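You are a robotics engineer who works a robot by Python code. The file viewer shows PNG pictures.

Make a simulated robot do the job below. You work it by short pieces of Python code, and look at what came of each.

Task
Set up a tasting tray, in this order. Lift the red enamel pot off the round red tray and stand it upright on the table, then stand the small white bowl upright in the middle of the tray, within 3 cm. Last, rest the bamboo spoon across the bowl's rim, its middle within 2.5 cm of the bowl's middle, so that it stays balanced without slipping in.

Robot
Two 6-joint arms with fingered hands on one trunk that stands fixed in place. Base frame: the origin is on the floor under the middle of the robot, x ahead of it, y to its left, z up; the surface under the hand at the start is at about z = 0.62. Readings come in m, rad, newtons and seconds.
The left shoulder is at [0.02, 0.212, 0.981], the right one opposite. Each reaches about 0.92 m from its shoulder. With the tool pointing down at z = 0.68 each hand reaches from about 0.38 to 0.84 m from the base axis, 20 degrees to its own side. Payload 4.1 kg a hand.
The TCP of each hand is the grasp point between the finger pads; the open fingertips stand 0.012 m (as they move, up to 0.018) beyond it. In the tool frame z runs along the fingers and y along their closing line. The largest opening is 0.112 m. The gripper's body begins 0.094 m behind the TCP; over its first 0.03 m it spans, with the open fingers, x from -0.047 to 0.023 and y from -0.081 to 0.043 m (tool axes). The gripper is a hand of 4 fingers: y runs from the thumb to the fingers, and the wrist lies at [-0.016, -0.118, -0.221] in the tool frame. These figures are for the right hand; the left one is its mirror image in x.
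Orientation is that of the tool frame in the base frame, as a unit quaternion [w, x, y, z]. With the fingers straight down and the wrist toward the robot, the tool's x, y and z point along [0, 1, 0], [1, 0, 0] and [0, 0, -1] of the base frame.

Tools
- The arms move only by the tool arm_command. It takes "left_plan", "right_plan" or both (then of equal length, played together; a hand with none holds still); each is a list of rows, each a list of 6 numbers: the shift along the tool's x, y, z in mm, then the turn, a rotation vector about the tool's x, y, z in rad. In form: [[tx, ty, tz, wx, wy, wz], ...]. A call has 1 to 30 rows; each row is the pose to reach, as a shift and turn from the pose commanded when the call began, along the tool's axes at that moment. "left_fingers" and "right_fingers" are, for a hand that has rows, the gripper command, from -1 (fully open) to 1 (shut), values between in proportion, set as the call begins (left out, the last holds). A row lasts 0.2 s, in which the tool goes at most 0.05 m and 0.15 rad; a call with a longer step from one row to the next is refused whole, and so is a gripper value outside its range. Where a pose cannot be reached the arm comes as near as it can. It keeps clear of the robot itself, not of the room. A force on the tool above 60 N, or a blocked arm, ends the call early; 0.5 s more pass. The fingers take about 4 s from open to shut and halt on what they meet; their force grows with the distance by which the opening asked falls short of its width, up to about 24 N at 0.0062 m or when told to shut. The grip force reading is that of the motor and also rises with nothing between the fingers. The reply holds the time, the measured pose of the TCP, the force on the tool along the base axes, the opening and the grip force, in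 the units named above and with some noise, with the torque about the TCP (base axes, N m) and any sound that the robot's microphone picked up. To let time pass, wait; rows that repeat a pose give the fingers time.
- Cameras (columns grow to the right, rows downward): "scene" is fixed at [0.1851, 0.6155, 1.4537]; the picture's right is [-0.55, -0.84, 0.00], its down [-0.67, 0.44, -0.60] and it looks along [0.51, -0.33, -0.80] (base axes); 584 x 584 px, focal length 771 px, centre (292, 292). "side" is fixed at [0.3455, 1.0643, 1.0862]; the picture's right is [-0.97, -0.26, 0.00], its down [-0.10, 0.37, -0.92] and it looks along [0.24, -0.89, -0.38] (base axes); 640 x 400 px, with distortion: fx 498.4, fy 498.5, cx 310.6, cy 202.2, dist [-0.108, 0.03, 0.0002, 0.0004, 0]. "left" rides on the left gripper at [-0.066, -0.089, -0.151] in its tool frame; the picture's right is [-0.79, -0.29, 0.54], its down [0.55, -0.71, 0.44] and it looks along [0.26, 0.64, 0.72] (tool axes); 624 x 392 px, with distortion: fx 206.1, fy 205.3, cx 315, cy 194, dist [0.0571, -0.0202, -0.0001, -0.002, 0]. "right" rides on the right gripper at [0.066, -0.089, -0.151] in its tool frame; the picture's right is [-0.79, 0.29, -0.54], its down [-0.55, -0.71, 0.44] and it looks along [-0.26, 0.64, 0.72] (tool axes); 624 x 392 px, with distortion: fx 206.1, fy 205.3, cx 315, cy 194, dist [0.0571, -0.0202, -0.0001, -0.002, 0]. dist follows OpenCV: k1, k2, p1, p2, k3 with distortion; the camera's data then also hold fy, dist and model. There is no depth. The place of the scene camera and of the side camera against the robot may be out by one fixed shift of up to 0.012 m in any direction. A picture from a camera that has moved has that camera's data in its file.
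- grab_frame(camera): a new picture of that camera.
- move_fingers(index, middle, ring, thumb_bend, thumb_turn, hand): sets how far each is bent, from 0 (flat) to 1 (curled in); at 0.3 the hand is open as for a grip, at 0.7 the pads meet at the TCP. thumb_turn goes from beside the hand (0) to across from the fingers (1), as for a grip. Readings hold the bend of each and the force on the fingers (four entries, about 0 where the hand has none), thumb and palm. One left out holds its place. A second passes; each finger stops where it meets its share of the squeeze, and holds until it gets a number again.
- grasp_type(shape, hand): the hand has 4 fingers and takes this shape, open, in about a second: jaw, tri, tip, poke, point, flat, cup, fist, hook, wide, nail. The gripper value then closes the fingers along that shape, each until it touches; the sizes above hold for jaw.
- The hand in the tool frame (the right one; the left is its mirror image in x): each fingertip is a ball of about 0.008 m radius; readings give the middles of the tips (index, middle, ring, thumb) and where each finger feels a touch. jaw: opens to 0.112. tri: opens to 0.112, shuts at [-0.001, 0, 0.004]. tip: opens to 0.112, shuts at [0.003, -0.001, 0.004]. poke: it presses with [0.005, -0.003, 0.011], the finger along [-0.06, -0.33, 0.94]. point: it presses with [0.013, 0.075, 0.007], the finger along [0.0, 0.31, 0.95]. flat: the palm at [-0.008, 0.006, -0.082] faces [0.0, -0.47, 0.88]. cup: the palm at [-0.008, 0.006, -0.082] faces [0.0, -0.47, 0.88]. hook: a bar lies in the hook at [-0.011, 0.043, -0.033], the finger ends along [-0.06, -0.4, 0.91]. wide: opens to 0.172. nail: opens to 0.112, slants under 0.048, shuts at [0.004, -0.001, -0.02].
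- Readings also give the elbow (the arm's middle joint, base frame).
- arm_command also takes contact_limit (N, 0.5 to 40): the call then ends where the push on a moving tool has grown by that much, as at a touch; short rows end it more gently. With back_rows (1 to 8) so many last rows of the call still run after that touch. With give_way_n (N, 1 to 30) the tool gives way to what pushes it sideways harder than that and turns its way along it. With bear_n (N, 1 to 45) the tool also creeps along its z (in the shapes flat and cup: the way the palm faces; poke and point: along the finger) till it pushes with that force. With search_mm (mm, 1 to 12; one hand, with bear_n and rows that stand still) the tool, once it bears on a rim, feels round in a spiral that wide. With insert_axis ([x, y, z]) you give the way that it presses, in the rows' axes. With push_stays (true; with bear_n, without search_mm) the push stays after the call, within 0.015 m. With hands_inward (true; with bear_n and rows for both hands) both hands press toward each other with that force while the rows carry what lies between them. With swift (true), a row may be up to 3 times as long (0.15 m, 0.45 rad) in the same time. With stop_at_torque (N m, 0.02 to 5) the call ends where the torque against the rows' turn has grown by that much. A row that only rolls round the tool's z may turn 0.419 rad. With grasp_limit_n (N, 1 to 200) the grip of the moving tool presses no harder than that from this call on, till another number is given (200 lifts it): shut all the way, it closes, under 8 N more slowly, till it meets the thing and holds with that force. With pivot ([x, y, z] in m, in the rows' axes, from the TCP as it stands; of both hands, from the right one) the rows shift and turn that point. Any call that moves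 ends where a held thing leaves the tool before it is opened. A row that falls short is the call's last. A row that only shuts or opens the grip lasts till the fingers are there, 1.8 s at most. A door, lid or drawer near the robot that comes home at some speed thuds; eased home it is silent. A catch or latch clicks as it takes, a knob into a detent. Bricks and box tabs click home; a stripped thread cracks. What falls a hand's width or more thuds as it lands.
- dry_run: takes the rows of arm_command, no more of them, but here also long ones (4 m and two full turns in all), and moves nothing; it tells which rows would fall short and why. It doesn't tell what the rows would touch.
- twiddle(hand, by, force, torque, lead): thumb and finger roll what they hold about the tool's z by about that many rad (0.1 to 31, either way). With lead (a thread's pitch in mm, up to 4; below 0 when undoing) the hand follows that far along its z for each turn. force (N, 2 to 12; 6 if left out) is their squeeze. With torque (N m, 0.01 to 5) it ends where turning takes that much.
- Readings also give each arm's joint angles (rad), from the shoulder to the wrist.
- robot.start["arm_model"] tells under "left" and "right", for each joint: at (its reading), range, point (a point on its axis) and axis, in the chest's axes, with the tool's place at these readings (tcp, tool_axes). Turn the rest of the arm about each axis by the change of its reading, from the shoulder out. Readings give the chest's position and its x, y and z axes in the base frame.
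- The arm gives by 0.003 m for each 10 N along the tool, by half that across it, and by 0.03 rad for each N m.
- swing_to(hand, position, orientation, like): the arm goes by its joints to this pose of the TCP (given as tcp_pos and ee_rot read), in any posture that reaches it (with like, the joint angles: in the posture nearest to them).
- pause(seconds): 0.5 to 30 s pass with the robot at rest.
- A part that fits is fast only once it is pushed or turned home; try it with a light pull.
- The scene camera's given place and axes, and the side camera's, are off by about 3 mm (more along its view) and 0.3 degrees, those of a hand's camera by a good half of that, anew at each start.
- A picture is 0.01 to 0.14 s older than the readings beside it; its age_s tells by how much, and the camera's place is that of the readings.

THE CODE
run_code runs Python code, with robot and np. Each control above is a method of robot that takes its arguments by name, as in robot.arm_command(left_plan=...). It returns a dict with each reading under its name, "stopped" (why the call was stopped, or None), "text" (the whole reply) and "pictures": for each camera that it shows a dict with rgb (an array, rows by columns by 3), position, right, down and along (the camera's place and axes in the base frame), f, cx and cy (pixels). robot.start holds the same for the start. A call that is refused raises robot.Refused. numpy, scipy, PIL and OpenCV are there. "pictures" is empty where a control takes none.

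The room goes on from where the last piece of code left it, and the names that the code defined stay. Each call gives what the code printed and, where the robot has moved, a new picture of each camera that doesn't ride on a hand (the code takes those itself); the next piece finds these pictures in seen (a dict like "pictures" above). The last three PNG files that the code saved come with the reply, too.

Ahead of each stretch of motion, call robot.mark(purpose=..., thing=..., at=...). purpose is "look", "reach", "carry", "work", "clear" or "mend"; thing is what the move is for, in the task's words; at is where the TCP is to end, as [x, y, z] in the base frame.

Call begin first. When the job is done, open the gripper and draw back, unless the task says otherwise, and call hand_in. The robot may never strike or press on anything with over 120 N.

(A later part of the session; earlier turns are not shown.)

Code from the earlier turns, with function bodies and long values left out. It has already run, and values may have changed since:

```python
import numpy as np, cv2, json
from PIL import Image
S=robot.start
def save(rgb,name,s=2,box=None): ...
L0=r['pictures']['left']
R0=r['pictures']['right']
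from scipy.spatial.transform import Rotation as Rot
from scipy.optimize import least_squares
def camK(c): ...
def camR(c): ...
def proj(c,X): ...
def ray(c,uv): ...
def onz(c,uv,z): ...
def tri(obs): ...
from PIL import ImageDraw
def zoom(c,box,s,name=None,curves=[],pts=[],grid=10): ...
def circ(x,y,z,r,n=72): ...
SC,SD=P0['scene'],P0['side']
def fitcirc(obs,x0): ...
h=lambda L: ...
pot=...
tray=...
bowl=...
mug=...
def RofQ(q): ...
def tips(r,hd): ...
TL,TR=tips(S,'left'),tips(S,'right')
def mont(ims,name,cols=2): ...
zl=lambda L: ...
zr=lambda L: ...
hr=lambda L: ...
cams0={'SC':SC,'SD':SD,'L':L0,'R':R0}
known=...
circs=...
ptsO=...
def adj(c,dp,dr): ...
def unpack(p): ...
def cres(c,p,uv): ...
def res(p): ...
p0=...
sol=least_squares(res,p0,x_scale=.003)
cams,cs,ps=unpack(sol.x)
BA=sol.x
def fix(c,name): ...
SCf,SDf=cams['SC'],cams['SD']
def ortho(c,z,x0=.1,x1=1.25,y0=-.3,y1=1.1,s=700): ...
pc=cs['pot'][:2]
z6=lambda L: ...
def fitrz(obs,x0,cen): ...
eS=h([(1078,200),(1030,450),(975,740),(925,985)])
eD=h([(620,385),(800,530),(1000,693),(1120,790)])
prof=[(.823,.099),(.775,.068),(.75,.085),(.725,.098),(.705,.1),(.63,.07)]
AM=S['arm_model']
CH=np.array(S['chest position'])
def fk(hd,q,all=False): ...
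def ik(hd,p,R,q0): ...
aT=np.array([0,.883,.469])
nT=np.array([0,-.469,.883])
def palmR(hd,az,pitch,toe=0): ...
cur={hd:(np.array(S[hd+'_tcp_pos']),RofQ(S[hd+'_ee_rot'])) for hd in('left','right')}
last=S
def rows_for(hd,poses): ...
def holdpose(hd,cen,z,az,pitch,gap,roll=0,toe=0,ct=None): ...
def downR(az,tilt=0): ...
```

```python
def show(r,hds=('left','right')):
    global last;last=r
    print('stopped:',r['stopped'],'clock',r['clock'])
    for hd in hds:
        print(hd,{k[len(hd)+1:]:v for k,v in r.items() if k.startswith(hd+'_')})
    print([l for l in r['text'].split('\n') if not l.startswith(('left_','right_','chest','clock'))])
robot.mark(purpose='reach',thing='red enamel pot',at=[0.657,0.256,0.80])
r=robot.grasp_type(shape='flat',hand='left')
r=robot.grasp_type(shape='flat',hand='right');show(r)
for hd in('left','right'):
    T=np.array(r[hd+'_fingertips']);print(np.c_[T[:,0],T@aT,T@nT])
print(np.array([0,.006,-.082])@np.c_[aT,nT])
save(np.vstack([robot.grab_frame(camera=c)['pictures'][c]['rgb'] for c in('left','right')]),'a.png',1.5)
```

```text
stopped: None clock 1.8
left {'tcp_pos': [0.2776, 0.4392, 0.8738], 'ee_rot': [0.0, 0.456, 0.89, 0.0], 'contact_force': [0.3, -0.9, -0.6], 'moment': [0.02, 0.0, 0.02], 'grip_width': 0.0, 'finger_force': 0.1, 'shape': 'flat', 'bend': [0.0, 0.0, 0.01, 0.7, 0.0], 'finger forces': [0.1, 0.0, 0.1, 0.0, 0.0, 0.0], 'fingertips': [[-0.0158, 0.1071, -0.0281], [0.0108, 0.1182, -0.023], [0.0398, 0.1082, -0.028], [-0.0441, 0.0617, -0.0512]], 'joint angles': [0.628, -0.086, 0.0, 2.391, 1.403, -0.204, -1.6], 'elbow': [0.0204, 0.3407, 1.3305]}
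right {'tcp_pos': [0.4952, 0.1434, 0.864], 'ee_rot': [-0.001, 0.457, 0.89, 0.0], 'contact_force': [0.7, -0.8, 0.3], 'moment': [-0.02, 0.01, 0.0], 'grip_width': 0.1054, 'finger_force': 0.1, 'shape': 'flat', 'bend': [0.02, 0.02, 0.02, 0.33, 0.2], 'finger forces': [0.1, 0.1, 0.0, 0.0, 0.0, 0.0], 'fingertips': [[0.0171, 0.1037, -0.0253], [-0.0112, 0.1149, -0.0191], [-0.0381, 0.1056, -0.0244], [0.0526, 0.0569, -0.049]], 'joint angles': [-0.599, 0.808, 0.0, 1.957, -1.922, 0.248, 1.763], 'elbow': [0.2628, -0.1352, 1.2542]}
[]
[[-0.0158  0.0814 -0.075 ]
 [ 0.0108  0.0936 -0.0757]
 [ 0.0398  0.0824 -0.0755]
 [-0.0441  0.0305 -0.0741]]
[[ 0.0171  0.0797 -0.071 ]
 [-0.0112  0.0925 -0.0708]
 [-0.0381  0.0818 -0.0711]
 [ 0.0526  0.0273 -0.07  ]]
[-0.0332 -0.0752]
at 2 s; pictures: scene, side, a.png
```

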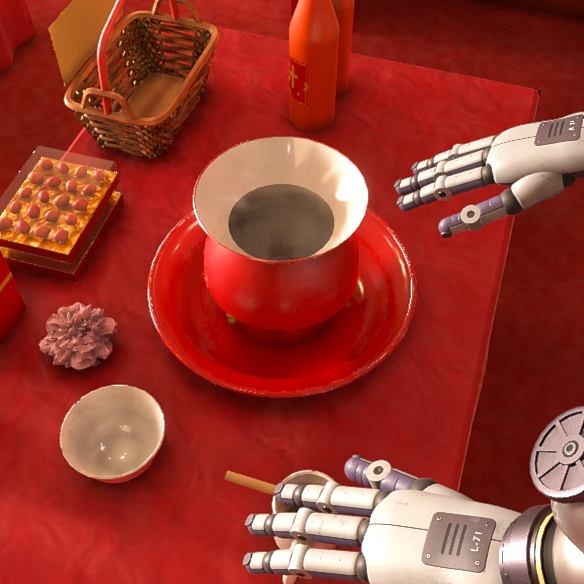

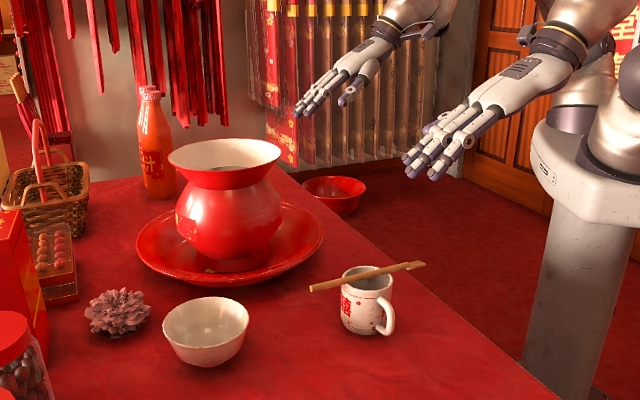

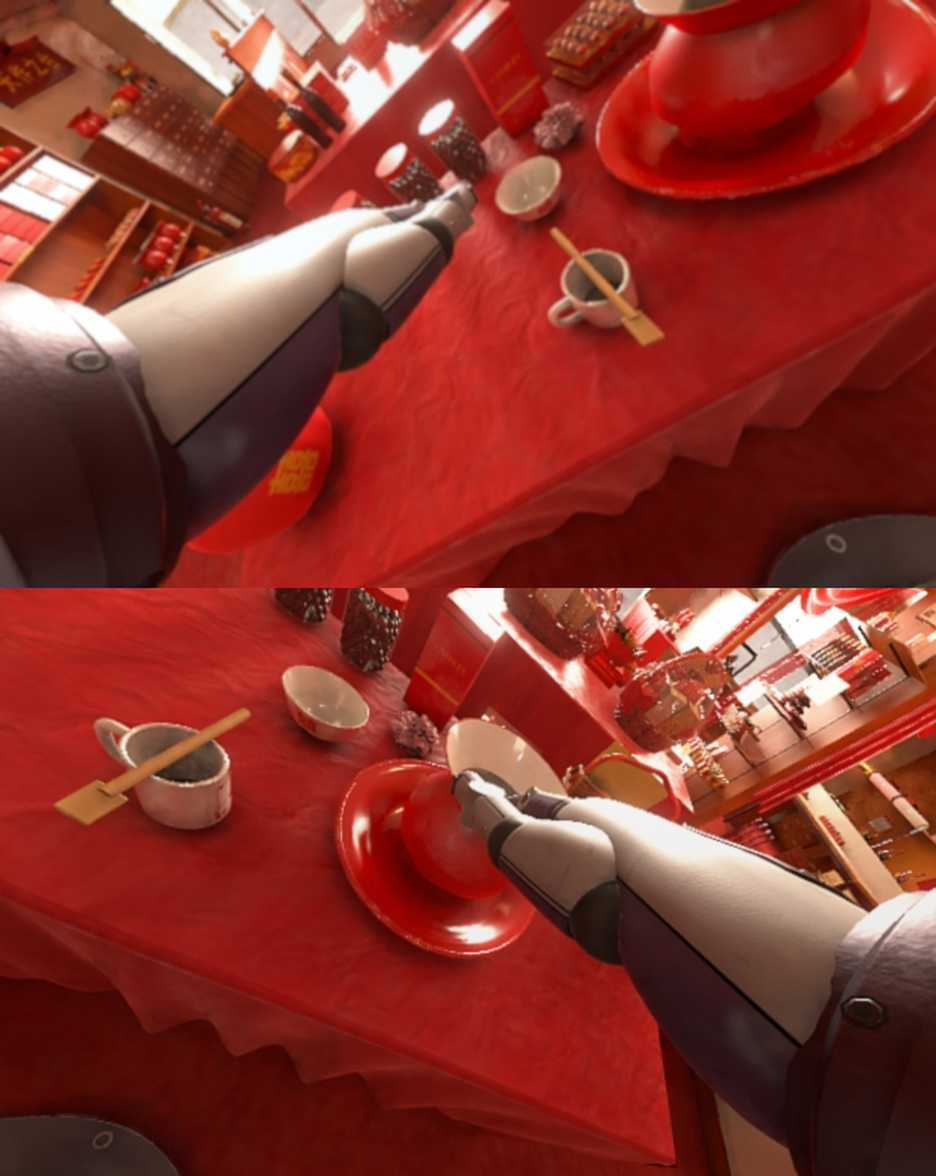

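```python
iT=np.array([.0158,.1071,-.0281]);tT=np.array([.0441,.0617,-.0512])
def forkpose(hd,cen,az,lat,rho):
    sg=1 if hd=='right' else -1;M=np.array([sg,1,1])
    i,t=iT*M,tT*M;d=(i-t)/np.linalg.norm(i-t);n=nT-(nT@d)*d;n/=np.linalg.norm(n)
    a=np.radians(az);tw=np.array([np.cos(a),np.sin(a),0]);u=sg*np.array([-np.sin(a),np.cos(a),0]);k=np.array([0,0,1.]);ro=np.radians(rho)
    nw=np.cos(ro)*u-np.sin(ro)*k
    R=np.c_[tw,nw,np.cross(tw,nw)]@np.c_[d,n,np.cross(d,n)].T
    return np.array(cen)-u*lat-R@(i+t)/2,R
for rho in(35,45,60):
  for hd,q in(('left',[.59,.75,0,2.2,2.56,1.0,-1.84]),('right',[-.46,1.14,0,1.76,-.31,-.7,1.37])):
    for cen,az,lat in(((.66,.265,.79),20,.125),((.703,.282,.782),20,.072),((.703,.282,.86),20,.072),((.76,.12,.86),10,.072),((.79,-.05,.86),-2,.072),((.79,-.05,.775),-2,.072),((.79,-.05,.775),-2,.115),((.66,-.05,.82),-2,.125)):
        p,R=forkpose(hd,cen,az,lat,rho);q,e=ik(hd,p,R,q);print(rho,hd,cen,q[[0,1,3,4,5,6]].round(2),round(e,4),fk(hd,q,1)[2][5].round(3))
```

```text
35 left (0.66, 0.265, 0.79) [ 0.8   1.29  1.37  1.96  1.37 -2.22] 0.0 [0.37  0.455 0.691]
35 left (0.703, 0.282, 0.782) [ 0.69  1.37  1.2   2.05  1.28 -2.16] 0.0 [0.431 0.423 0.683]
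35 left (0.703, 0.282, 0.86) [ 0.65  1.17  1.4   2.09  1.27 -2.17] 0.0 [0.431 0.423 0.761]
35 left (0.76, 0.12, 0.86) [ 0.38  1.31  1.2   2.13  1.13 -2.11] 0.0 [0.517 0.306 0.761]
35 left (0.79, -0.05, 0.86) [ 0.13  1.52  0.77  2.03  0.95 -1.85] 0.0 [0.591 0.182 0.761]
35 left (0.79, -0.05, 0.775) [ 0.17  1.81  0.34  1.9   0.92 -1.68] 0.0 [0.591 0.182 0.676]
35 left (0.79, -0.05, 0.775) [ 0.23  1.79  0.32  1.83  0.96 -1.61] 0.0 [0.592 0.225 0.676]
35 left (0.66, -0.05, 0.82) [ 0.31  1.39  1.39  2.07  1.27 -2.28] 0.0 [0.463 0.235 0.721]
35 right (0.66, 0.265, 0.79) [-0.14  1.71  1.09 -0.95 -1.17  0.91] 0.0 [ 0.56  -0.067  0.691]
35 right (0.703, 0.282, 0.782) [-0.23  2.03  0.39 -1.03 -0.92  1.23] 0.0026 [ 0.582 -0.     0.685]
35 right (0.703, 0.282, 0.86) [-0.23  2.06  0.11 -1.26 -0.85  1.57] 0.0143 [ 0.606 -0.002  0.755]
35 right (0.76, 0.12, 0.86) [ 0.01  2.03  0.03 -1.35 -0.95  1.65] 0.0263 [ 0.63  -0.146  0.743]
35 right (0.79, -0.05, 0.86) [ 0.24  1.97  0.03 -1.37 -1.04  1.66] 0.0398 [ 0.625 -0.292  0.733]
35 right (0.79, -0.05, 0.775) [ 0.26  2.06  0.07 -1.29 -1.    1.5 ] 0.0171 [ 0.597 -0.279  0.666]
35 right (0.79, -0.05, 0.775) [ 0.33  2.06  0.03 -1.34 -1.04  1.55] 0.0126 [ 0.588 -0.319  0.665]
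35 right (0.66, -0.05, 0.82) [ 0.45  2.06  0.03 -1.47 -1.46  1.63] 0.0953 [ 0.56  -0.377  0.643]
45 left (0.66, 0.265, 0.79) [ 0.81  1.21  1.42  1.93  1.26 -2.32] 0.0 [0.365 0.469 0.719]
45 left (0.703, 0.282, 0.782) [ 0.7   1.29  1.26  2.01  1.17 -2.27] 0.0 [0.426 0.437 0.711]
45 left (0.703, 0.282, 0.86) [ 0.66  1.09  1.44  2.04  1.15 -2.27] 0.0 [0.426 0.437 0.789]
45 left (0.76, 0.12, 0.86) [ 0.39  1.23  1.25  2.08  1.02 -2.2 ] 0.0 [0.514 0.32  0.789]
45 left (0.79, -0.05, 0.86) [ 0.13  1.44  0.84  1.94  0.85 -1.93] 0.0 [0.591 0.197 0.789]
45 left (0.79, -0.05, 0.775) [ 0.17  1.68  0.53  1.85  0.86 -1.83] 0.0 [0.591 0.197 0.704]
45 left (0.79, -0.05, 0.775) [ 0.23  1.67  0.5   1.77  0.9  -1.76] 0.0 [0.593 0.24  0.704]
45 left (0.66, -0.05, 0.82) [ 0.32  1.31  1.45  2.04  1.15 -2.39] 0.0 [0.463 0.25  0.749]
45 right (0.66, 0.265, 0.79) [-0.13  1.62  1.19 -0.97 -1.07  0.77] 0.0 [ 0.565 -0.081  0.719]
45 right (0.703, 0.282, 0.782) [-0.22  1.84  0.72 -1.01 -0.9   0.99] 0.0 [ 0.59  -0.014  0.711]
45 right (0.703, 0.282, 0.86) [-0.27  1.59  1.05 -0.9  -0.93  0.89] 0.0 [ 0.59  -0.014  0.789]
45 right (0.76, 0.12, 0.86) [-0.05  1.44  1.24 -0.91 -1.    0.81] 0.0 [ 0.598 -0.152  0.789]
45 right (0.79, -0.05, 0.86) [ 0.16  1.31  1.38 -0.89 -1.06  0.74] 0.0 [ 0.574 -0.283  0.789]
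45 right (0.79, -0.05, 0.775) [ 0.22  1.54  1.15 -0.95 -1.08  0.77] 0.0 [ 0.574 -0.283  0.704]
45 right (0.79, -0.05, 0.775) [ 0.3   1.52  1.12 -1.05 -1.09  0.82] 0.0 [ 0.573 -0.326  0.704]
45 right (0.66, -0.05, 0.82) [ 0.36  1.2   1.88 -0.97 -1.34  0.43] 0.0 [ 0.443 -0.336  0.749]
60 left (0.66, 0.265, 0.79) [ 0.81  1.09  1.51  1.9   1.09 -2.49] 0.0 [0.361 0.481 0.765]
60 left (0.703, 0.282, 0.782) [ 0.69  1.17  1.36  1.98  1.   -2.45] 0.0 [0.422 0.448 0.757]
60 left (0.703, 0.282, 0.86) [ 0.65  0.98  1.5   1.99  0.96 -2.4 ] 0.0 [0.422 0.448 0.835]
60 left (0.76, 0.12, 0.86) [ 0.37  1.12  1.32  2.02  0.83 -2.34] 0.0 [0.512 0.333 0.835]
60 left (0.79, -0.05, 0.86) [ 0.11  1.32  0.93  1.82  0.69 -2.02] 0.0 [0.592 0.21  0.835]
60 left (0.79, -0.05, 0.775) [ 0.16  1.53  0.71  1.78  0.72 -2.01] 0.0 [0.592 0.21  0.75 ]
60 left (0.79, -0.05, 0.775) [ 0.22  1.52  0.69  1.69  0.76 -1.93] 0.0 [0.593 0.253 0.75 ]
60 left (0.66, -0.05, 0.82) [ 0.31  1.18  1.53  2.03  0.97 -2.56] 0.0 [0.464 0.263 0.795]
60 right (0.66, 0.265, 0.79) [-0.13  1.5   1.31 -0.97 -0.91  0.57] 0.0 [ 0.57  -0.093  0.765]
60 right (0.703, 0.282, 0.782) [-0.23  1.67  0.96 -0.99 -0.78  0.73] 0.0 [ 0.595 -0.026  0.757]
60 right (0.703, 0.282, 0.86) [-0.28  1.47  1.16 -0.93 -0.76  0.71] 0.0 [ 0.595 -0.026  0.835]
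60 right (0.76, 0.12, 0.86) [-0.06  1.33  1.32 -0.94 -0.82  0.63] 0.0 [ 0.6   -0.165  0.835]
60 right (0.79, -0.05, 0.86) [ 0.16  1.2   1.45 -0.9  -0.88  0.56] 0.0 [ 0.574 -0.295  0.835]
60 right (0.79, -0.05, 0.775) [ 0.21  1.41  1.28 -0.94 -0.92  0.55] 0.0 [ 0.574 -0.295  0.75 ]
60 right (0.79, -0.05, 0.775) [ 0.29  1.39  1.25 -1.05 -0.92  0.62] 0.0 [ 0.573 -0.338  0.75 ]
60 right (0.66, -0.05, 0.82) [ 0.34  1.09  1.95 -0.92 -1.15  0.25] 0.0 [ 0.442 -0.348  0.795]
at 2 s; pictures: none, as the robot has not moved
```

```python
for rho in(75,85,95):
  for hd,q in(('left',[.8,1,0,1.5,1.9,1.0,-2.5]),('right',[-.13,1.4,0,1.4,-1,-.8,.5])):
    for cen,az,lat in(((.66,.265,.79),20,.125),((.703,.282,.782),20,.072),((.703,.282,.86),20,.072),((.76,.12,.86),13,.072),((.79,-.05,.86),5,.072),((.79,-.05,.775),5,.072),((.79,-.05,.775),5,.115),((.66,-.05,.82),5,.125)):
        p,R=forkpose(hd,cen,az,lat,rho);q,e=ik(hd,p,R,q);print(rho,hd,cen,q[[0,1,3,4,5,6]].round(2),round(e,4),fk(hd,q,1)[2][5].round(3))
zoom(fix(seen['scene'],'scene'),(380,100,584,260),5,'a.png')
```

```text
75 left (0.66, 0.265, 0.79) [ 0.79  0.97  1.6   1.93  0.9  -2.68] 0.0 [0.361 0.482 0.813]
75 left (0.703, 0.282, 0.782) [ 0.67  1.05  1.46  2.    0.82 -2.64] 0.0 [0.422 0.449 0.805]
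75 left (0.703, 0.282, 0.86) [ 0.62  0.86  1.56  1.97  0.76 -2.55] 0.0 [0.422 0.449 0.883]
75 left (0.76, 0.12, 0.86) [ 0.34  1.    1.45  2.14  0.65 -2.62] 0.0 [0.501 0.32  0.883]
75 left (0.79, -0.05, 0.86) [ 0.08  1.17  1.21  2.16  0.5  -2.53] 0.0 [0.561 0.184 0.883]
75 left (0.79, -0.05, 0.775) [ 0.13  1.36  1.08  2.17  0.57 -2.6 ] 0.0 [0.561 0.184 0.798]
75 left (0.79, -0.05, 0.775) [ 0.2   1.32  1.09  2.06  0.59 -2.52] 0.0 [0.558 0.227 0.798]
75 left (0.66, -0.05, 0.82) [ 0.28  1.06  1.8   2.35  0.89 -3.  ] 0.0016 [0.428 0.238 0.843]
75 right (0.66, 0.265, 0.79) [-0.17  1.38  1.4  -0.9  -0.73  0.34] 0.0 [ 0.57  -0.093  0.813]
75 right (0.703, 0.282, 0.782) [-0.26  1.54  1.09 -0.93 -0.61  0.49] 0.0 [ 0.595 -0.027  0.805]
75 right (0.703, 0.282, 0.86) [-0.31  1.37  1.23 -0.92 -0.57  0.52] 0.0 [ 0.595 -0.027  0.883]
75 right (0.76, 0.12, 0.86) [-0.06  1.26  1.31 -1.07 -0.63  0.57] 0.0 [ 0.615 -0.173  0.883]
75 right (0.79, -0.05, 0.86) [ 0.19  1.17  1.34 -1.22 -0.68  0.64] 0.0 [ 0.606 -0.32   0.883]
75 right (0.79, -0.05, 0.775) [ 0.24  1.36  1.19 -1.22 -0.72  0.59] 0.0 [ 0.606 -0.32   0.798]
75 right (0.79, -0.05, 0.775) [ 0.31  1.37  1.1  -1.38 -0.75  0.72] 0.0 [ 0.609 -0.363  0.798]
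75 right (0.66, -0.05, 0.82) [ 0.35  1.01  1.85 -1.07 -0.9   0.22] 0.0 [ 0.48  -0.373  0.843]
85 left (0.66, 0.265, 0.79) [ 0.77  0.89  1.66  1.98  0.78 -2.83] 0.0 [0.363 0.475 0.844]
85 left (0.703, 0.282, 0.782) [ 0.64  0.98  1.52  2.05  0.69 -2.8 ] 0.0 [0.424 0.443 0.836]
85 left (0.703, 0.282, 0.86) [ 0.59  0.8   1.59  1.99  0.62 -2.66] 0.0 [0.424 0.442 0.914]
85 left (0.76, 0.12, 0.86) [ 0.31  0.93  1.48  2.18  0.51 -2.77] 0.0 [0.503 0.313 0.914]
85 left (0.79, -0.05, 0.86) [ 0.05  1.11  1.23  2.18  0.36 -2.66] 0.0 [0.562 0.177 0.914]
85 left (0.79, -0.05, 0.775) [ 0.11  1.29  1.14  2.25  0.45 -2.79] 0.0 [0.562 0.177 0.829]
85 left (0.79, -0.05, 0.775) [ 0.17  1.26  1.15  2.11  0.46 -2.68] 0.0 [0.558 0.22  0.829]
85 left (0.66, -0.05, 0.82) [ 0.26  0.98  1.77  2.29  0.7  -3.  ] 0.0158 [0.443 0.247 0.878]
85 right (0.66, 0.265, 0.79) [-0.21  1.32  1.44 -0.8  -0.6   0.17] 0.0 [ 0.568 -0.087  0.844]
85 right (0.703, 0.282, 0.782) [-0.3   1.47  1.15 -0.85 -0.48  0.31] 0.0 [ 0.592 -0.02   0.836]
85 right (0.703, 0.282, 0.86) [-0.34  1.31  1.26 -0.87 -0.43  0.37] 0.0 [ 0.592 -0.02   0.914]
85 right (0.76, 0.12, 0.86) [-0.09  1.2   1.34 -1.04 -0.49  0.43] 0.0 [ 0.613 -0.167  0.914]
85 right (0.79, -0.05, 0.86) [ 0.16  1.11  1.37 -1.2  -0.55  0.51] 0.0 [ 0.605 -0.313  0.914]
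85 right (0.79, -0.05, 0.775) [ 0.2   1.28  1.26 -1.16 -0.6   0.42] 0.0 [ 0.605 -0.313  0.829]
85 right (0.79, -0.05, 0.775) [ 0.28  1.29  1.19 -1.34 -0.62  0.56] 0.0 [ 0.609 -0.356  0.829]
85 right (0.66, -0.05, 0.82) [ 0.3   0.94  1.89 -0.98 -0.77  0.07] 0.0 [ 0.48  -0.366  0.874]
95 left (0.66, 0.265, 0.79) [ 0.74  0.82  1.71  2.06  0.66 -3.  ] 0.0006 [0.367 0.465 0.873]
95 left (0.703, 0.282, 0.782) [ 0.62  0.91  1.57  2.15  0.58 -3.  ] 0.0 [0.428 0.431 0.865]
95 left (0.703, 0.282, 0.86) [ 0.55  0.74  1.62  2.04  0.48 -2.81] 0.0 [0.428 0.431 0.943]
95 left (0.76, 0.12, 0.86) [ 0.28  0.88  1.51  2.29  0.38 -2.98] 0.0 [0.505 0.302 0.943]
95 left (0.79, -0.05, 0.86) [ 0.02  1.07  1.25  2.29  0.22 -2.89] 0.0 [0.563 0.165 0.943]
95 left (0.79, -0.05, 0.775) [ 0.08  1.24  1.18  2.36  0.32 -3.  ] 0.0026 [0.566 0.168 0.859]
95 left (0.79, -0.05, 0.775) [ 0.14  1.2   1.2   2.24  0.35 -2.93] 0.0 [0.559 0.208 0.858]
95 left (0.66, -0.05, 0.82) [ 0.22  0.9   1.74  2.23  0.51 -3.  ] 0.0277 [0.456 0.247 0.914]
95 right (0.66, 0.265, 0.79) [-0.26  1.27  1.45 -0.65 -0.47 -0.06] 0.0 [ 0.563 -0.076  0.873]
95 right (0.703, 0.282, 0.782) [-0.34  1.42  1.17 -0.7  -0.34  0.07] 0.0 [ 0.588 -0.009  0.865]
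95 right (0.703, 0.282, 0.86) [-0.38  1.27  1.25 -0.75 -0.28  0.17] 0.0 [ 0.588 -0.009  0.943]
95 right (0.76, 0.12, 0.86) [-0.13  1.15  1.36 -0.95 -0.35  0.25] 0.0 [ 0.611 -0.155  0.943]
95 right (0.79, -0.05, 0.86) [ 0.12  1.05  1.4  -1.14 -0.41  0.36] 0.0 [ 0.604 -0.301  0.943]
95 right (0.79, -0.05, 0.775) [ 0.16  1.22  1.32 -1.05 -0.47  0.22] 0.0 [ 0.604 -0.301  0.858]
95 right (0.79, -0.05, 0.775) [ 0.24  1.22  1.26 -1.25 -0.49  0.37] 0.0 [ 0.608 -0.344  0.858]
95 right (0.66, -0.05, 0.82) [ 0.25  0.88  1.91 -0.84 -0.66 -0.12] 0.0 [ 0.479 -0.354  0.903]
at 2 s; pictures: a.png
```

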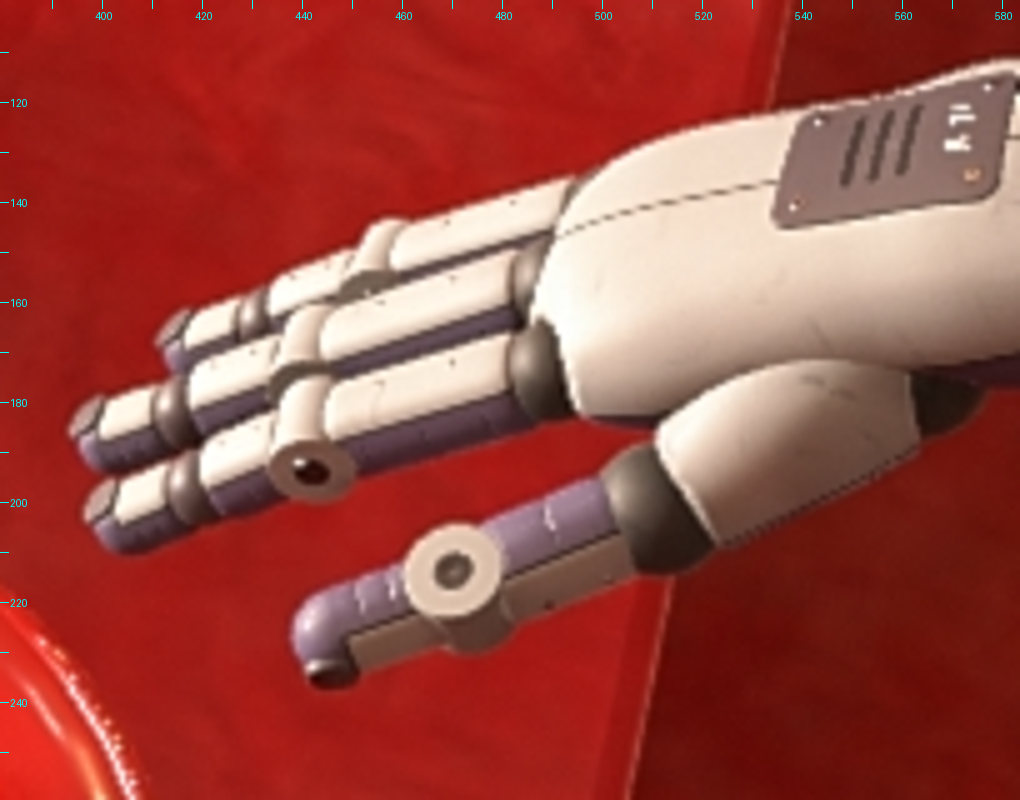

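```python
from scipy.interpolate import CubicSpline
RHO=80
def jcurve(hd,wps,guess,knots=None):
    qs=[ik(hd,*cur[hd],last[hd+'_joint angles'])[0]];g=guess
    for p,R in wps:
        g,e=ik(hd,p,R,g);assert e<1e-3,(hd,e,g);qs.append(g)
    k=np.linspace(0,1,len(qs)) if knots is None else knots
    sp=CubicSpline(k,np.array(qs),bc_type='natural')
    f=lambda s:fk(hd,sp(s));f.q=sp;return f
def sample(curves,vmax=.04,wmax=.12,ramp=3,ramp_end=None):
    ss=np.linspace(0,1,301);P={hd:[c(s) for s in ss] for hd,c in curves.items()}
    cost=np.zeros(300)
    for hd,Q in P.items():
        cost=np.maximum(cost,[max(np.linalg.norm(b[0]-a[0])/vmax,Rot.from_matrix(a[1].T@b[1]).magnitude()/wmax) for a,b in zip(Q,Q[1:])])
    L=np.r_[0,np.cumsum(cost)];n=1;re=ramp_end or ramp
    while True:
        w=np.minimum(1,np.minimum((np.arange(n)+1)/ramp,(n-np.arange(n))/re))
        if w.sum()>=L[-1]:break
        n+=1
    sv=np.interp(np.cumsum(w)/w.sum()*L[-1],L,ss);sv[-1]=1
    return {hd:[c(s) for s in sv] for hd,c in curves.items()}
def go(plans,dry=False,**kw):
    args={hd+'_plan':rows_for(hd,P) for hd,P in plans.items()}
    if dry:
        r=robot.dry_run(**args);print(r['text']);return r
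    r=robot.arm_command(**args,**kw);show(r,tuple(plans))
    for hd,P in plans.items():
        m=(np.array(r[hd+'_tcp_pos']),RofQ(r[hd+'_ee_rot']))
        print(hd,'err mm',((m[0]-P[-1][0])*1000).round(1),Rot.from_matrix(m[1]@P[-1][1].T).as_rotvec().round(3))
        cur[hd]=m if (r['stopped'] or 'bear_n' in kw) else P[-1]
    return r
potprof=np.array([(0,.625),(.071,.625),(.06,.645),(.085,.675),(.098,.70),(.098,.715),(.086,.748),(.0675,.7816),(.099,.8234),(0,.8234)])
def sd_rev(X,cen,prof):
    rz=np.c_[np.linalg.norm(X[:,:2]-cen,axis=1),X[:,2]];c=(prof*1000).astype(np.float32)
    return np.array([-cv2.pointPolygonTest(c,(float(a*1000),float(b*1000)),True)/1000 for a,b in rz])
xan=np.array([(.016,.081,-.075,.008),(.044,.0305,-.074,.009),(-.011,.094,-.076,.008),(-.04,.082,-.0755,.008),(.015,.05,-.083,.011),(.046,.008,-.075,.012),(.044,-.018,-.075,.013),(.012,.005,-.088,.014),(-.038,.005,-.088,.014),(-.038,-.07,-.09,.018),(-.016,-.125,-.102,.042),(.066,-.149,-.092,.025),(-.016,-.208,-.14,.068)])
def flatpts(hd,pose):
    sg=1 if hd=='right' else -1
    T=xan[:,:1]*[sg,0,0]+xan[:,1:2]*aT+xan[:,2:3]*nT;return pose[0]+T@pose[1].T
mugprof=np.array([(0,.6),(.095,.6),(.095,.712),(0,.712)])
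def clear(hd,P,cen):
    for pose in P:
        X=flatpts(hd,pose);a=sd_rev(X,cen,potprof)-xan[:,3];b=sd_rev(X,cs['mug'][:2],mugprof)-xan[:,3]
        print(hd,X[0].round(3),'pot %.3f(%d) mug %.3f(%d)'%(a.min(),a.argmin(),b.min(),b.argmin()))
ZN=.7815;AZ=20;tw=np.array([np.cos(np.radians(AZ)),np.sin(np.radians(AZ)),0]);C0=np.r_[pc,ZN]
cv_={hd:jcurve(hd,[forkpose(hd,C0-.012*tw+[0,0,.003],AZ,.122,RHO),forkpose(hd,C0,AZ,.086,RHO)],g,[0,.78,1]) for hd,g in(('left',[.7,1,0,1.5,2,.75,-2.7]),('right',[-.2,1.4,0,1.3,-.9,-.6,.35]))}
pl=sample(cv_,.035,.10,3,5)
for hd in pl:clear(hd,pl[hd],pc)
print(sd_rev(flatpts('right',forkpose('right',C0,AZ,.072,RHO)),pc,potprof)-xan[:,3])
go(pl,dry=True);
```

```text
left [0.385 0.486 0.898] pot 0.281(0) mug 0.172(2)
left [0.407 0.48  0.89 ] pot 0.258(0) mug 0.163(2)
left [0.44  0.472 0.878] pot 0.224(0) mug 0.151(2)
left [0.471 0.463 0.867] pot 0.193(0) mug 0.139(2)
left [0.501 0.456 0.857] pot 0.163(0) mug 0.128(2)
left [0.53  0.449 0.848] pot 0.136(0) mug 0.119(3)
left [0.557 0.443 0.838] pot 0.111(0) mug 0.116(3)
left [0.582 0.437 0.829] pot 0.090(0) mug 0.119(3)
left [0.606 0.431 0.819] pot 0.072(0) mug 0.113(8)
left [0.627 0.426 0.81 ] pot 0.057(0) mug 0.102(10)
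left [0.646 0.42  0.8  ] pot 0.048(0) mug 0.077(10)
left [0.664 0.412 0.791] pot 0.041(0) mug 0.052(10)
left [0.68  0.4   0.784] pot 0.033(0) mug 0.035(10)
left [0.692 0.386 0.782] pot 0.021(0) mug 0.032(10)
left [0.698 0.377 0.781] pot 0.014(1) mug 0.033(10)
left [0.701 0.372 0.781] pot 0.010(1) mug 0.034(10)
right [0.576 0.219 0.885] pot 0.054(2) mug 0.231(0)
right [0.583 0.22  0.871] pot 0.038(2) mug 0.223(0)
right [0.594 0.222 0.853] pot 0.016(2) mug 0.215(0)
right [0.606 0.224 0.838] pot -0.003(2) mug 0.212(0)
right [0.62  0.225 0.826] pot -0.012(2) mug 0.212(1)
right [0.635 0.224 0.817] pot -0.014(2) mug 0.214(1)
right [0.652 0.221 0.81 ] pot -0.015(0) mug 0.221(1)
right [0.671 0.216 0.804] pot -0.017(0) mug 0.231(1)
right [0.691 0.208 0.799] pot -0.013(0) mug 0.245(1)
right [0.712 0.197 0.795] pot -0.002(0) mug 0.262(1)
right [0.732 0.184 0.792] pot 0.013(0) mug 0.279(5)
right [0.75  0.173 0.788] pot 0.029(0) mug 0.293(5)
right [0.762 0.175 0.784] pot 0.034(0) mug 0.296(5)
right [0.763 0.191 0.782] pot 0.024(0) mug 0.284(5)
right [0.761 0.204 0.782] pot 0.015(1) mug 0.274(5)
right [0.76  0.211 0.781] pot 0.010(1) mug 0.269(5)
[ 0.0001 -0.0007  0.0225  0.0449  0.0031  0.0105  0.03    0.0237  0.0588  0.1008  0.1074  0.1225  0.1576]
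every row is in reach
left fingertips at the last pose, as now bent (base frame): [[0.701, 0.371, 0.782], [0.718, 0.396, 0.779], [0.711, 0.425, 0.773], [0.647, 0.352, 0.782]]
right fingertips at the last pose, as now bent (base frame): [[0.758, 0.21, 0.778], [0.788, 0.202, 0.774], [0.801, 0.177, 0.769], [0.697, 0.194, 0.779]]
at 2 s; pictures: scene, side
```

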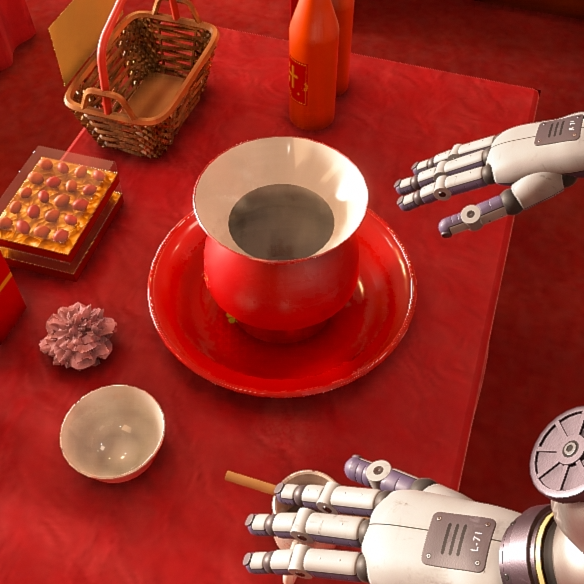

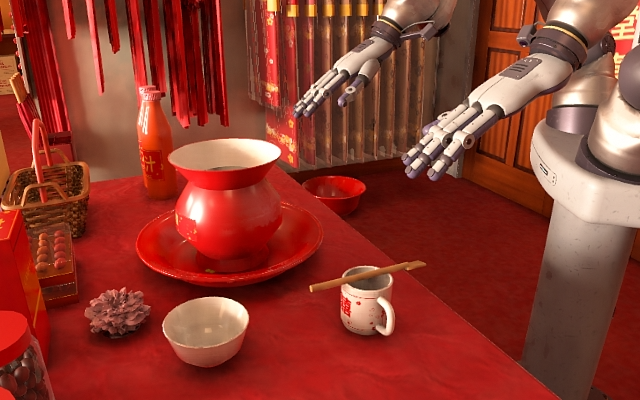

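```python
gL=[.7,1,0,1.5,2,.75,-2.7];gR=[-.2,1.4,0,1.3,-.9,-.6,.35]
def jline(hd,pose,guess,bump=np.zeros(7)):
    q0=ik(hd,*cur[hd],last[hd+'_joint angles'])[0];q1,e=ik(hd,*pose,guess);assert e<1e-3,(e,q1)
    sp=lambda s:q0+(q1-q0)*s+np.array(bump)*4*s*(1-s)
    f=lambda s:fk(hd,sp(s));f.q=sp;print(hd,q0,q1);return f
cv_={'left':jline('left',forkpose('left',C0,AZ,.108,RHO),gL,[.03,-.06,0,0,0,0,0]),'right':jline('right',forkpose('right',C0,AZ,.108,RHO),gR,[.11,0,0,0,0,0,0])}
pl=sample(cv_,.035,.10,3,5)
for hd in pl:clear(hd,pl[hd],pc)
mn=min((sd_rev(flatpts(hd,p),pc,potprof)-xan[:,3]).min() for hd in pl for p in pl[hd])
r=go(pl,dry=True)
if mn>.025 and 'every row is in reach' in r['text']:
    robot.mark(purpose='reach',thing='red enamel pot',at=forkpose('right',C0,AZ,.072,RHO)[0].tolist())
    r=go(pl)
    for hd in pl:print(tips(r,hd))
    H={c:robot.grab_frame(camera=c)['pictures'][c] for c in('left','right')}
    mont([zoom(H[c],(0,0,624,392),2,None,[circ(*cs['pot']),circ(*pc,.7816,.0675),circ(*cs['tray'])],grid=20) for c in H],'a.png',1)
```

```text
left [ 0.621  -0.0855  0.      2.3951  1.3857 -0.2123 -1.5754] [ 0.7097  1.0016  0.      1.4401  1.9125  0.7646 -2.6195]
right [-0.6015  0.8101  0.      1.9548 -1.9166  0.2468  1.7594] [-0.209   1.4911  0.      1.1241 -1.0055 -0.5638  0.4646]
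left [0.384 0.488 0.901] pot 0.283(0) mug 0.175(2)
left [0.405 0.485 0.897] pot 0.265(0) mug 0.171(2)
left [0.438 0.481 0.892] pot 0.235(0) mug 0.165(2)
left [0.472 0.477 0.887] pot 0.205(0) mug 0.159(2)
left [0.505 0.472 0.881] pot 0.177(0) mug 0.153(2)
left [0.536 0.466 0.874] pot 0.150(0) mug 0.150(3)
left [0.566 0.46  0.866] pot 0.125(0) mug 0.149(3)
left [0.594 0.453 0.856] pot 0.101(0) mug 0.151(3)
left [0.619 0.444 0.845] pot 0.078(0) mug 0.142(8)
left [0.642 0.434 0.832] pot 0.057(0) mug 0.126(10)
left [0.663 0.422 0.817] pot 0.040(0) mug 0.097(10)
left [0.677 0.411 0.804] pot 0.029(1) mug 0.073(10)
left [0.686 0.403 0.793] pot 0.027(1) mug 0.054(10)
left [0.691 0.396 0.785] pot 0.027(1) mug 0.041(10)
left [0.693 0.393 0.781] pot 0.027(1) mug 0.034(10)
right [0.581 0.215 0.884] pot 0.054(2) mug 0.234(0)
right [0.597 0.207 0.868] pot 0.035(2) mug 0.234(1)
right [0.621 0.197 0.844] pot 0.012(2) mug 0.234(1)
right [0.642 0.189 0.824] pot 0.004(0) mug 0.239(1)
right [0.662 0.184 0.808] pot 0.007(0) mug 0.245(1)
right [0.681 0.18  0.795] pot 0.013(0) mug 0.253(1)
right [0.698 0.178 0.786] pot 0.019(0) mug 0.262(1)
right [0.714 0.177 0.779] pot 0.024(0) mug 0.270(1)
right [0.729 0.177 0.775] pot 0.024(0) mug 0.278(5)
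right [0.742 0.178 0.774] pot 0.026(0) mug 0.283(5)
right [0.752 0.181 0.775] pot 0.028(0) mug 0.287(5)
right [0.76  0.184 0.777] pot 0.029(0) mug 0.289(5)
right [0.764 0.187 0.779] pot 0.029(1) mug 0.289(5)
right [0.766 0.189 0.781] pot 0.027(1) mug 0.288(5)
right [0.767 0.19  0.781] pot 0.027(1) mug 0.288(5)
every row is in reach
left fingertips at the last pose, as now bent (base frame): [[0.694, 0.392, 0.782], [0.71, 0.417, 0.779], [0.704, 0.446, 0.773], [0.64, 0.373, 0.782]]
right fingertips at the last pose, as now bent (base frame): [[0.766, 0.19, 0.778], [0.795, 0.181, 0.774], [0.809, 0.156, 0.769], [0.704, 0.174, 0.779]]
at 2 s; pictures: scene, side
```

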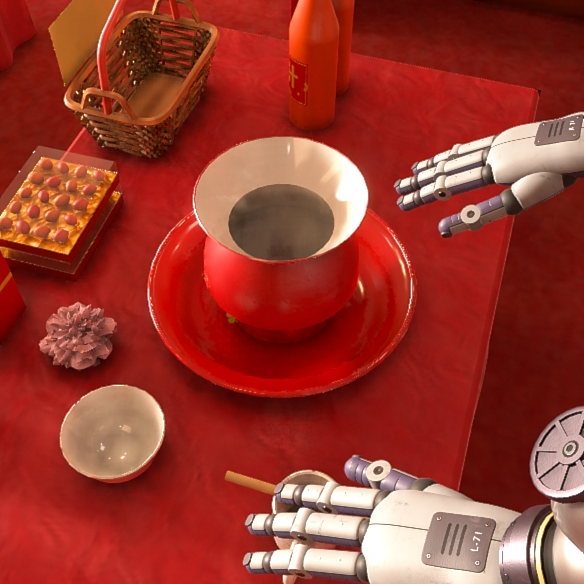

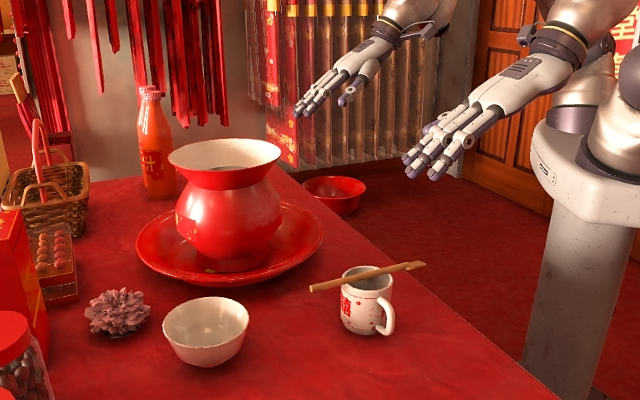

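```python
from math import comb
def bez(Ps):
    Ps=np.array(Ps,float);n=len(Ps)-1
    return lambda s:sum(comb(n,i)*s**i*(1-s)**(n-i)*Ps[i] for i in range(n+1))
def hybrid(hd,pose,guess,ctrl,pt=np.zeros(3),wfun=lambda s:s):
    q0=ik(hd,*cur[hd],last[hd+'_joint angles'])[0];q1,e=ik(hd,*pose,guess);assert e<1e-3,(e,q1)
    B=bez([cur[hd][0]+cur[hd][1]@pt]+list(ctrl)+[pose[0]+pose[1]@pt]);ss=np.linspace(0,1,41);qs=[];x=q0[[0,1,3]]
    for s in ss:
        q=q0+(q1-q0)*wfun(s)
        def f(x):
            q[[0,1,3]]=x;p,R=fk(hd,q);return p+R@pt-B(s)
        o=least_squares(f,x);x=o.x;assert np.linalg.norm(o.fun)<1e-3;q[[0,1,3]]=x;qs.append(q.copy())
    sp=CubicSpline(ss,np.array(qs));g=lambda s:fk(hd,sp(s));g.q=sp;print(hd,q0,q1);return g
cv_={'left':hybrid('left',forkpose('left',C0,AZ,.108,RHO),gL,[(.64,.47,.81)],iT*[-1,1,1]),
     'right':hybrid('right',forkpose('right',C0,AZ,.108,RHO),gR,[(.60,.14,.85),(.73,.12,.79)],iT)}
pl=sample(cv_,.035,.10,3,5)
for hd in pl:clear(hd,pl[hd],pc)
mn=min((sd_rev(flatpts(hd,p),pc,potprof)-xan[:,3]).min() for hd in pl for p in pl[hd])
r=go(pl,dry=True)
if mn>.025 and 'every row is in reach' in r['text']:
    robot.mark(purpose='reach',thing='red enamel pot',at=forkpose('right',C0,AZ,.072,RHO)[0].tolist())
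    r=go(pl)
    for hd in pl:print(tips(r,hd))
    H={c:robot.grab_frame(camera=c)['pictures'][c] for c in('left','right')}
    mont([zoom(H[c],(0,0,624,392),2,None,[circ(*cs['pot']),circ(*pc,.7816,.0675),circ(*cs['tray'])],grid=20) for c in H],'a.png',1)
```

```text
left [ 0.621  -0.0855  0.      2.3951  1.3857 -0.2123 -1.5754] [ 0.7097  1.0016  0.      1.4401  1.9125  0.7646 -2.6195]
right [-0.6015  0.8101  0.      1.9548 -1.9166  0.2468  1.7594] [-0.209   1.4911  0.      1.1241 -1.0055 -0.5638  0.4646]
left [0.385 0.488 0.898] pot 0.282(0) mug 0.173(2)
left [0.407 0.486 0.89 ] pot 0.261(0) mug 0.164(2)
left [0.44  0.483 0.879] pot 0.230(0) mug 0.152(2)
left [0.472 0.479 0.868] pot 0.201(0) mug 0.140(2)
left [0.503 0.474 0.856] pot 0.173(0) mug 0.129(2)
left [0.534 0.468 0.846] pot 0.147(0) mug 0.122(2)
left [0.562 0.462 0.835] pot 0.122(0) mug 0.119(3)
left [0.59  0.454 0.825] pot 0.099(0) mug 0.122(3)
left [0.616 0.445 0.815] pot 0.079(0) mug 0.117(8)
left [0.64  0.435 0.805] pot 0.061(0) mug 0.109(9)
left [0.659 0.424 0.797] pot 0.045(1) mug 0.089(10)
left [0.674 0.413 0.791] pot 0.036(1) mug 0.068(10)
left [0.683 0.405 0.786] pot 0.032(1) mug 0.053(10)
left [0.689 0.399 0.784] pot 0.029(1) mug 0.043(10)
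left [0.692 0.395 0.782] pot 0.027(1) mug 0.037(10)
left [0.693 0.393 0.781] pot 0.027(1) mug 0.034(10)
right [0.575 0.213 0.889] pot 0.061(2) mug 0.237(0)
right [0.579 0.204 0.884] pot 0.057(2) mug 0.240(0)
right [0.588 0.19  0.875] pot 0.051(2) mug 0.246(0)
right [0.6   0.178 0.865] pot 0.045(2) mug 0.253(0)
right [0.614 0.168 0.855] pot 0.041(2) mug 0.262(0)
right [0.63  0.159 0.845] pot 0.038(2) mug 0.269(1)
right [0.649 0.152 0.834] pot 0.035(0) mug 0.276(1)
right [0.669 0.148 0.823] pot 0.031(0) mug 0.284(1)
right [0.69  0.147 0.812] pot 0.030(0) mug 0.291(1)
right [0.711 0.15  0.802] pot 0.031(0) mug 0.296(1)
right [0.731 0.157 0.794] pot 0.033(0) mug 0.299(1)
right [0.747 0.166 0.788] pot 0.033(0) mug 0.298(5)
right [0.757 0.175 0.784] pot 0.032(0) mug 0.295(5)
right [0.762 0.183 0.783] pot 0.030(1) mug 0.292(5)
right [0.766 0.188 0.782] pot 0.028(1) mug 0.289(5)
right [0.767 0.19  0.781] pot 0.027(1) mug 0.288(5)
every row is in reach
left fingertips at the last pose, as now bent (base frame): [[0.694, 0.392, 0.782], [0.71, 0.417, 0.779], [0.704, 0.446, 0.773], [0.64, 0.373, 0.782]]
right fingertips at the last pose, as now bent (base frame): [[0.766, 0.19, 0.778], [0.795, 0.181, 0.774], [0.809, 0.156, 0.769], [0.704, 0.174, 0.779]]
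stopped: None clock 5.5
left {'tcp_pos': [0.6188, 0.4081, 0.6975], 'ee_rot': [0.26, 0.717, 0.635, 0.12], 'contact_force': [0.2, 0.6, 0.2], 'moment': [-0.05, -0.02, -0.02], 'grip_width': 0.0, 'finger_force': 0.0, 'shape': 'flat', 'bend': [0.0, 0.0, 0.01, 0.7, 0.0], 'finger forces': [0.0, 0.0, 0.0, 0.1, 0.0, 0.1], 'fingertips': [[-0.0158, 0.1071, -0.0281], [0.0108, 0.1182, -0.023], [0.0398, 0.1082, -0.028], [-0.0441, 0.0617, -0.0512]], 'joint angles': [0.709, 1.004, 0.0, 1.44, 1.915, 0.764, -2.62], 'elbow': [0.2722, 0.4713, 1.0669]}
right {'tcp_pos': [0.7193, 0.1306, 0.7007], 'ee_rot': [0.023, 0.352, 0.891, 0.286], 'contact_force': [0.4, 0.6, -0.3], 'moment': [0.0, 0.03, -0.01], 'grip_width': 0.1054, 'finger_force': 0.1, 'shape': 'flat', 'bend': [0.0, 0.0, 0.0, 0.7, 0.0], 'finger forces': [0.1, 0.0, 0.1, 0.1, 0.1, 0.1], 'fingertips': [[0.017, 0.1074, -0.028], [-0.0109, 0.1178, -0.0232], [-0.0391, 0.1086, -0.0293], [0.0442, 0.062, -0.0519]], 'joint angles': [-0.208, 1.487, 0.0, 1.129, -1.007, -0.564, 0.466], 'elbow': [0.384, -0.1372, 1.0014]}
["left joints allow a turn about the tool's z of: [1.92, -0.698]", "right joints allow a turn about the tool's z of: [0.524, -0.349]"]
left err mm [-0.5 -0.3 -1.8] [ 0.001 -0.001 -0.002]
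right err mm [-1.  -0.3  1.4] [0.002 0.    0.001]
[[0.693  0.3927 0.7798]
 [0.7093 0.4169 0.7771]
 [0.7031 0.4468 0.7715]
 [0.6382 0.3729 0.7797]]
[[0.7657 0.1909 0.7833]
 [0.7942 0.1815 0.7803]
 [0.8083 0.155  0.776 ]
 [0.7116 0.1698 0.7837]]
at 6 s; pictures: scene, side, a.png
```

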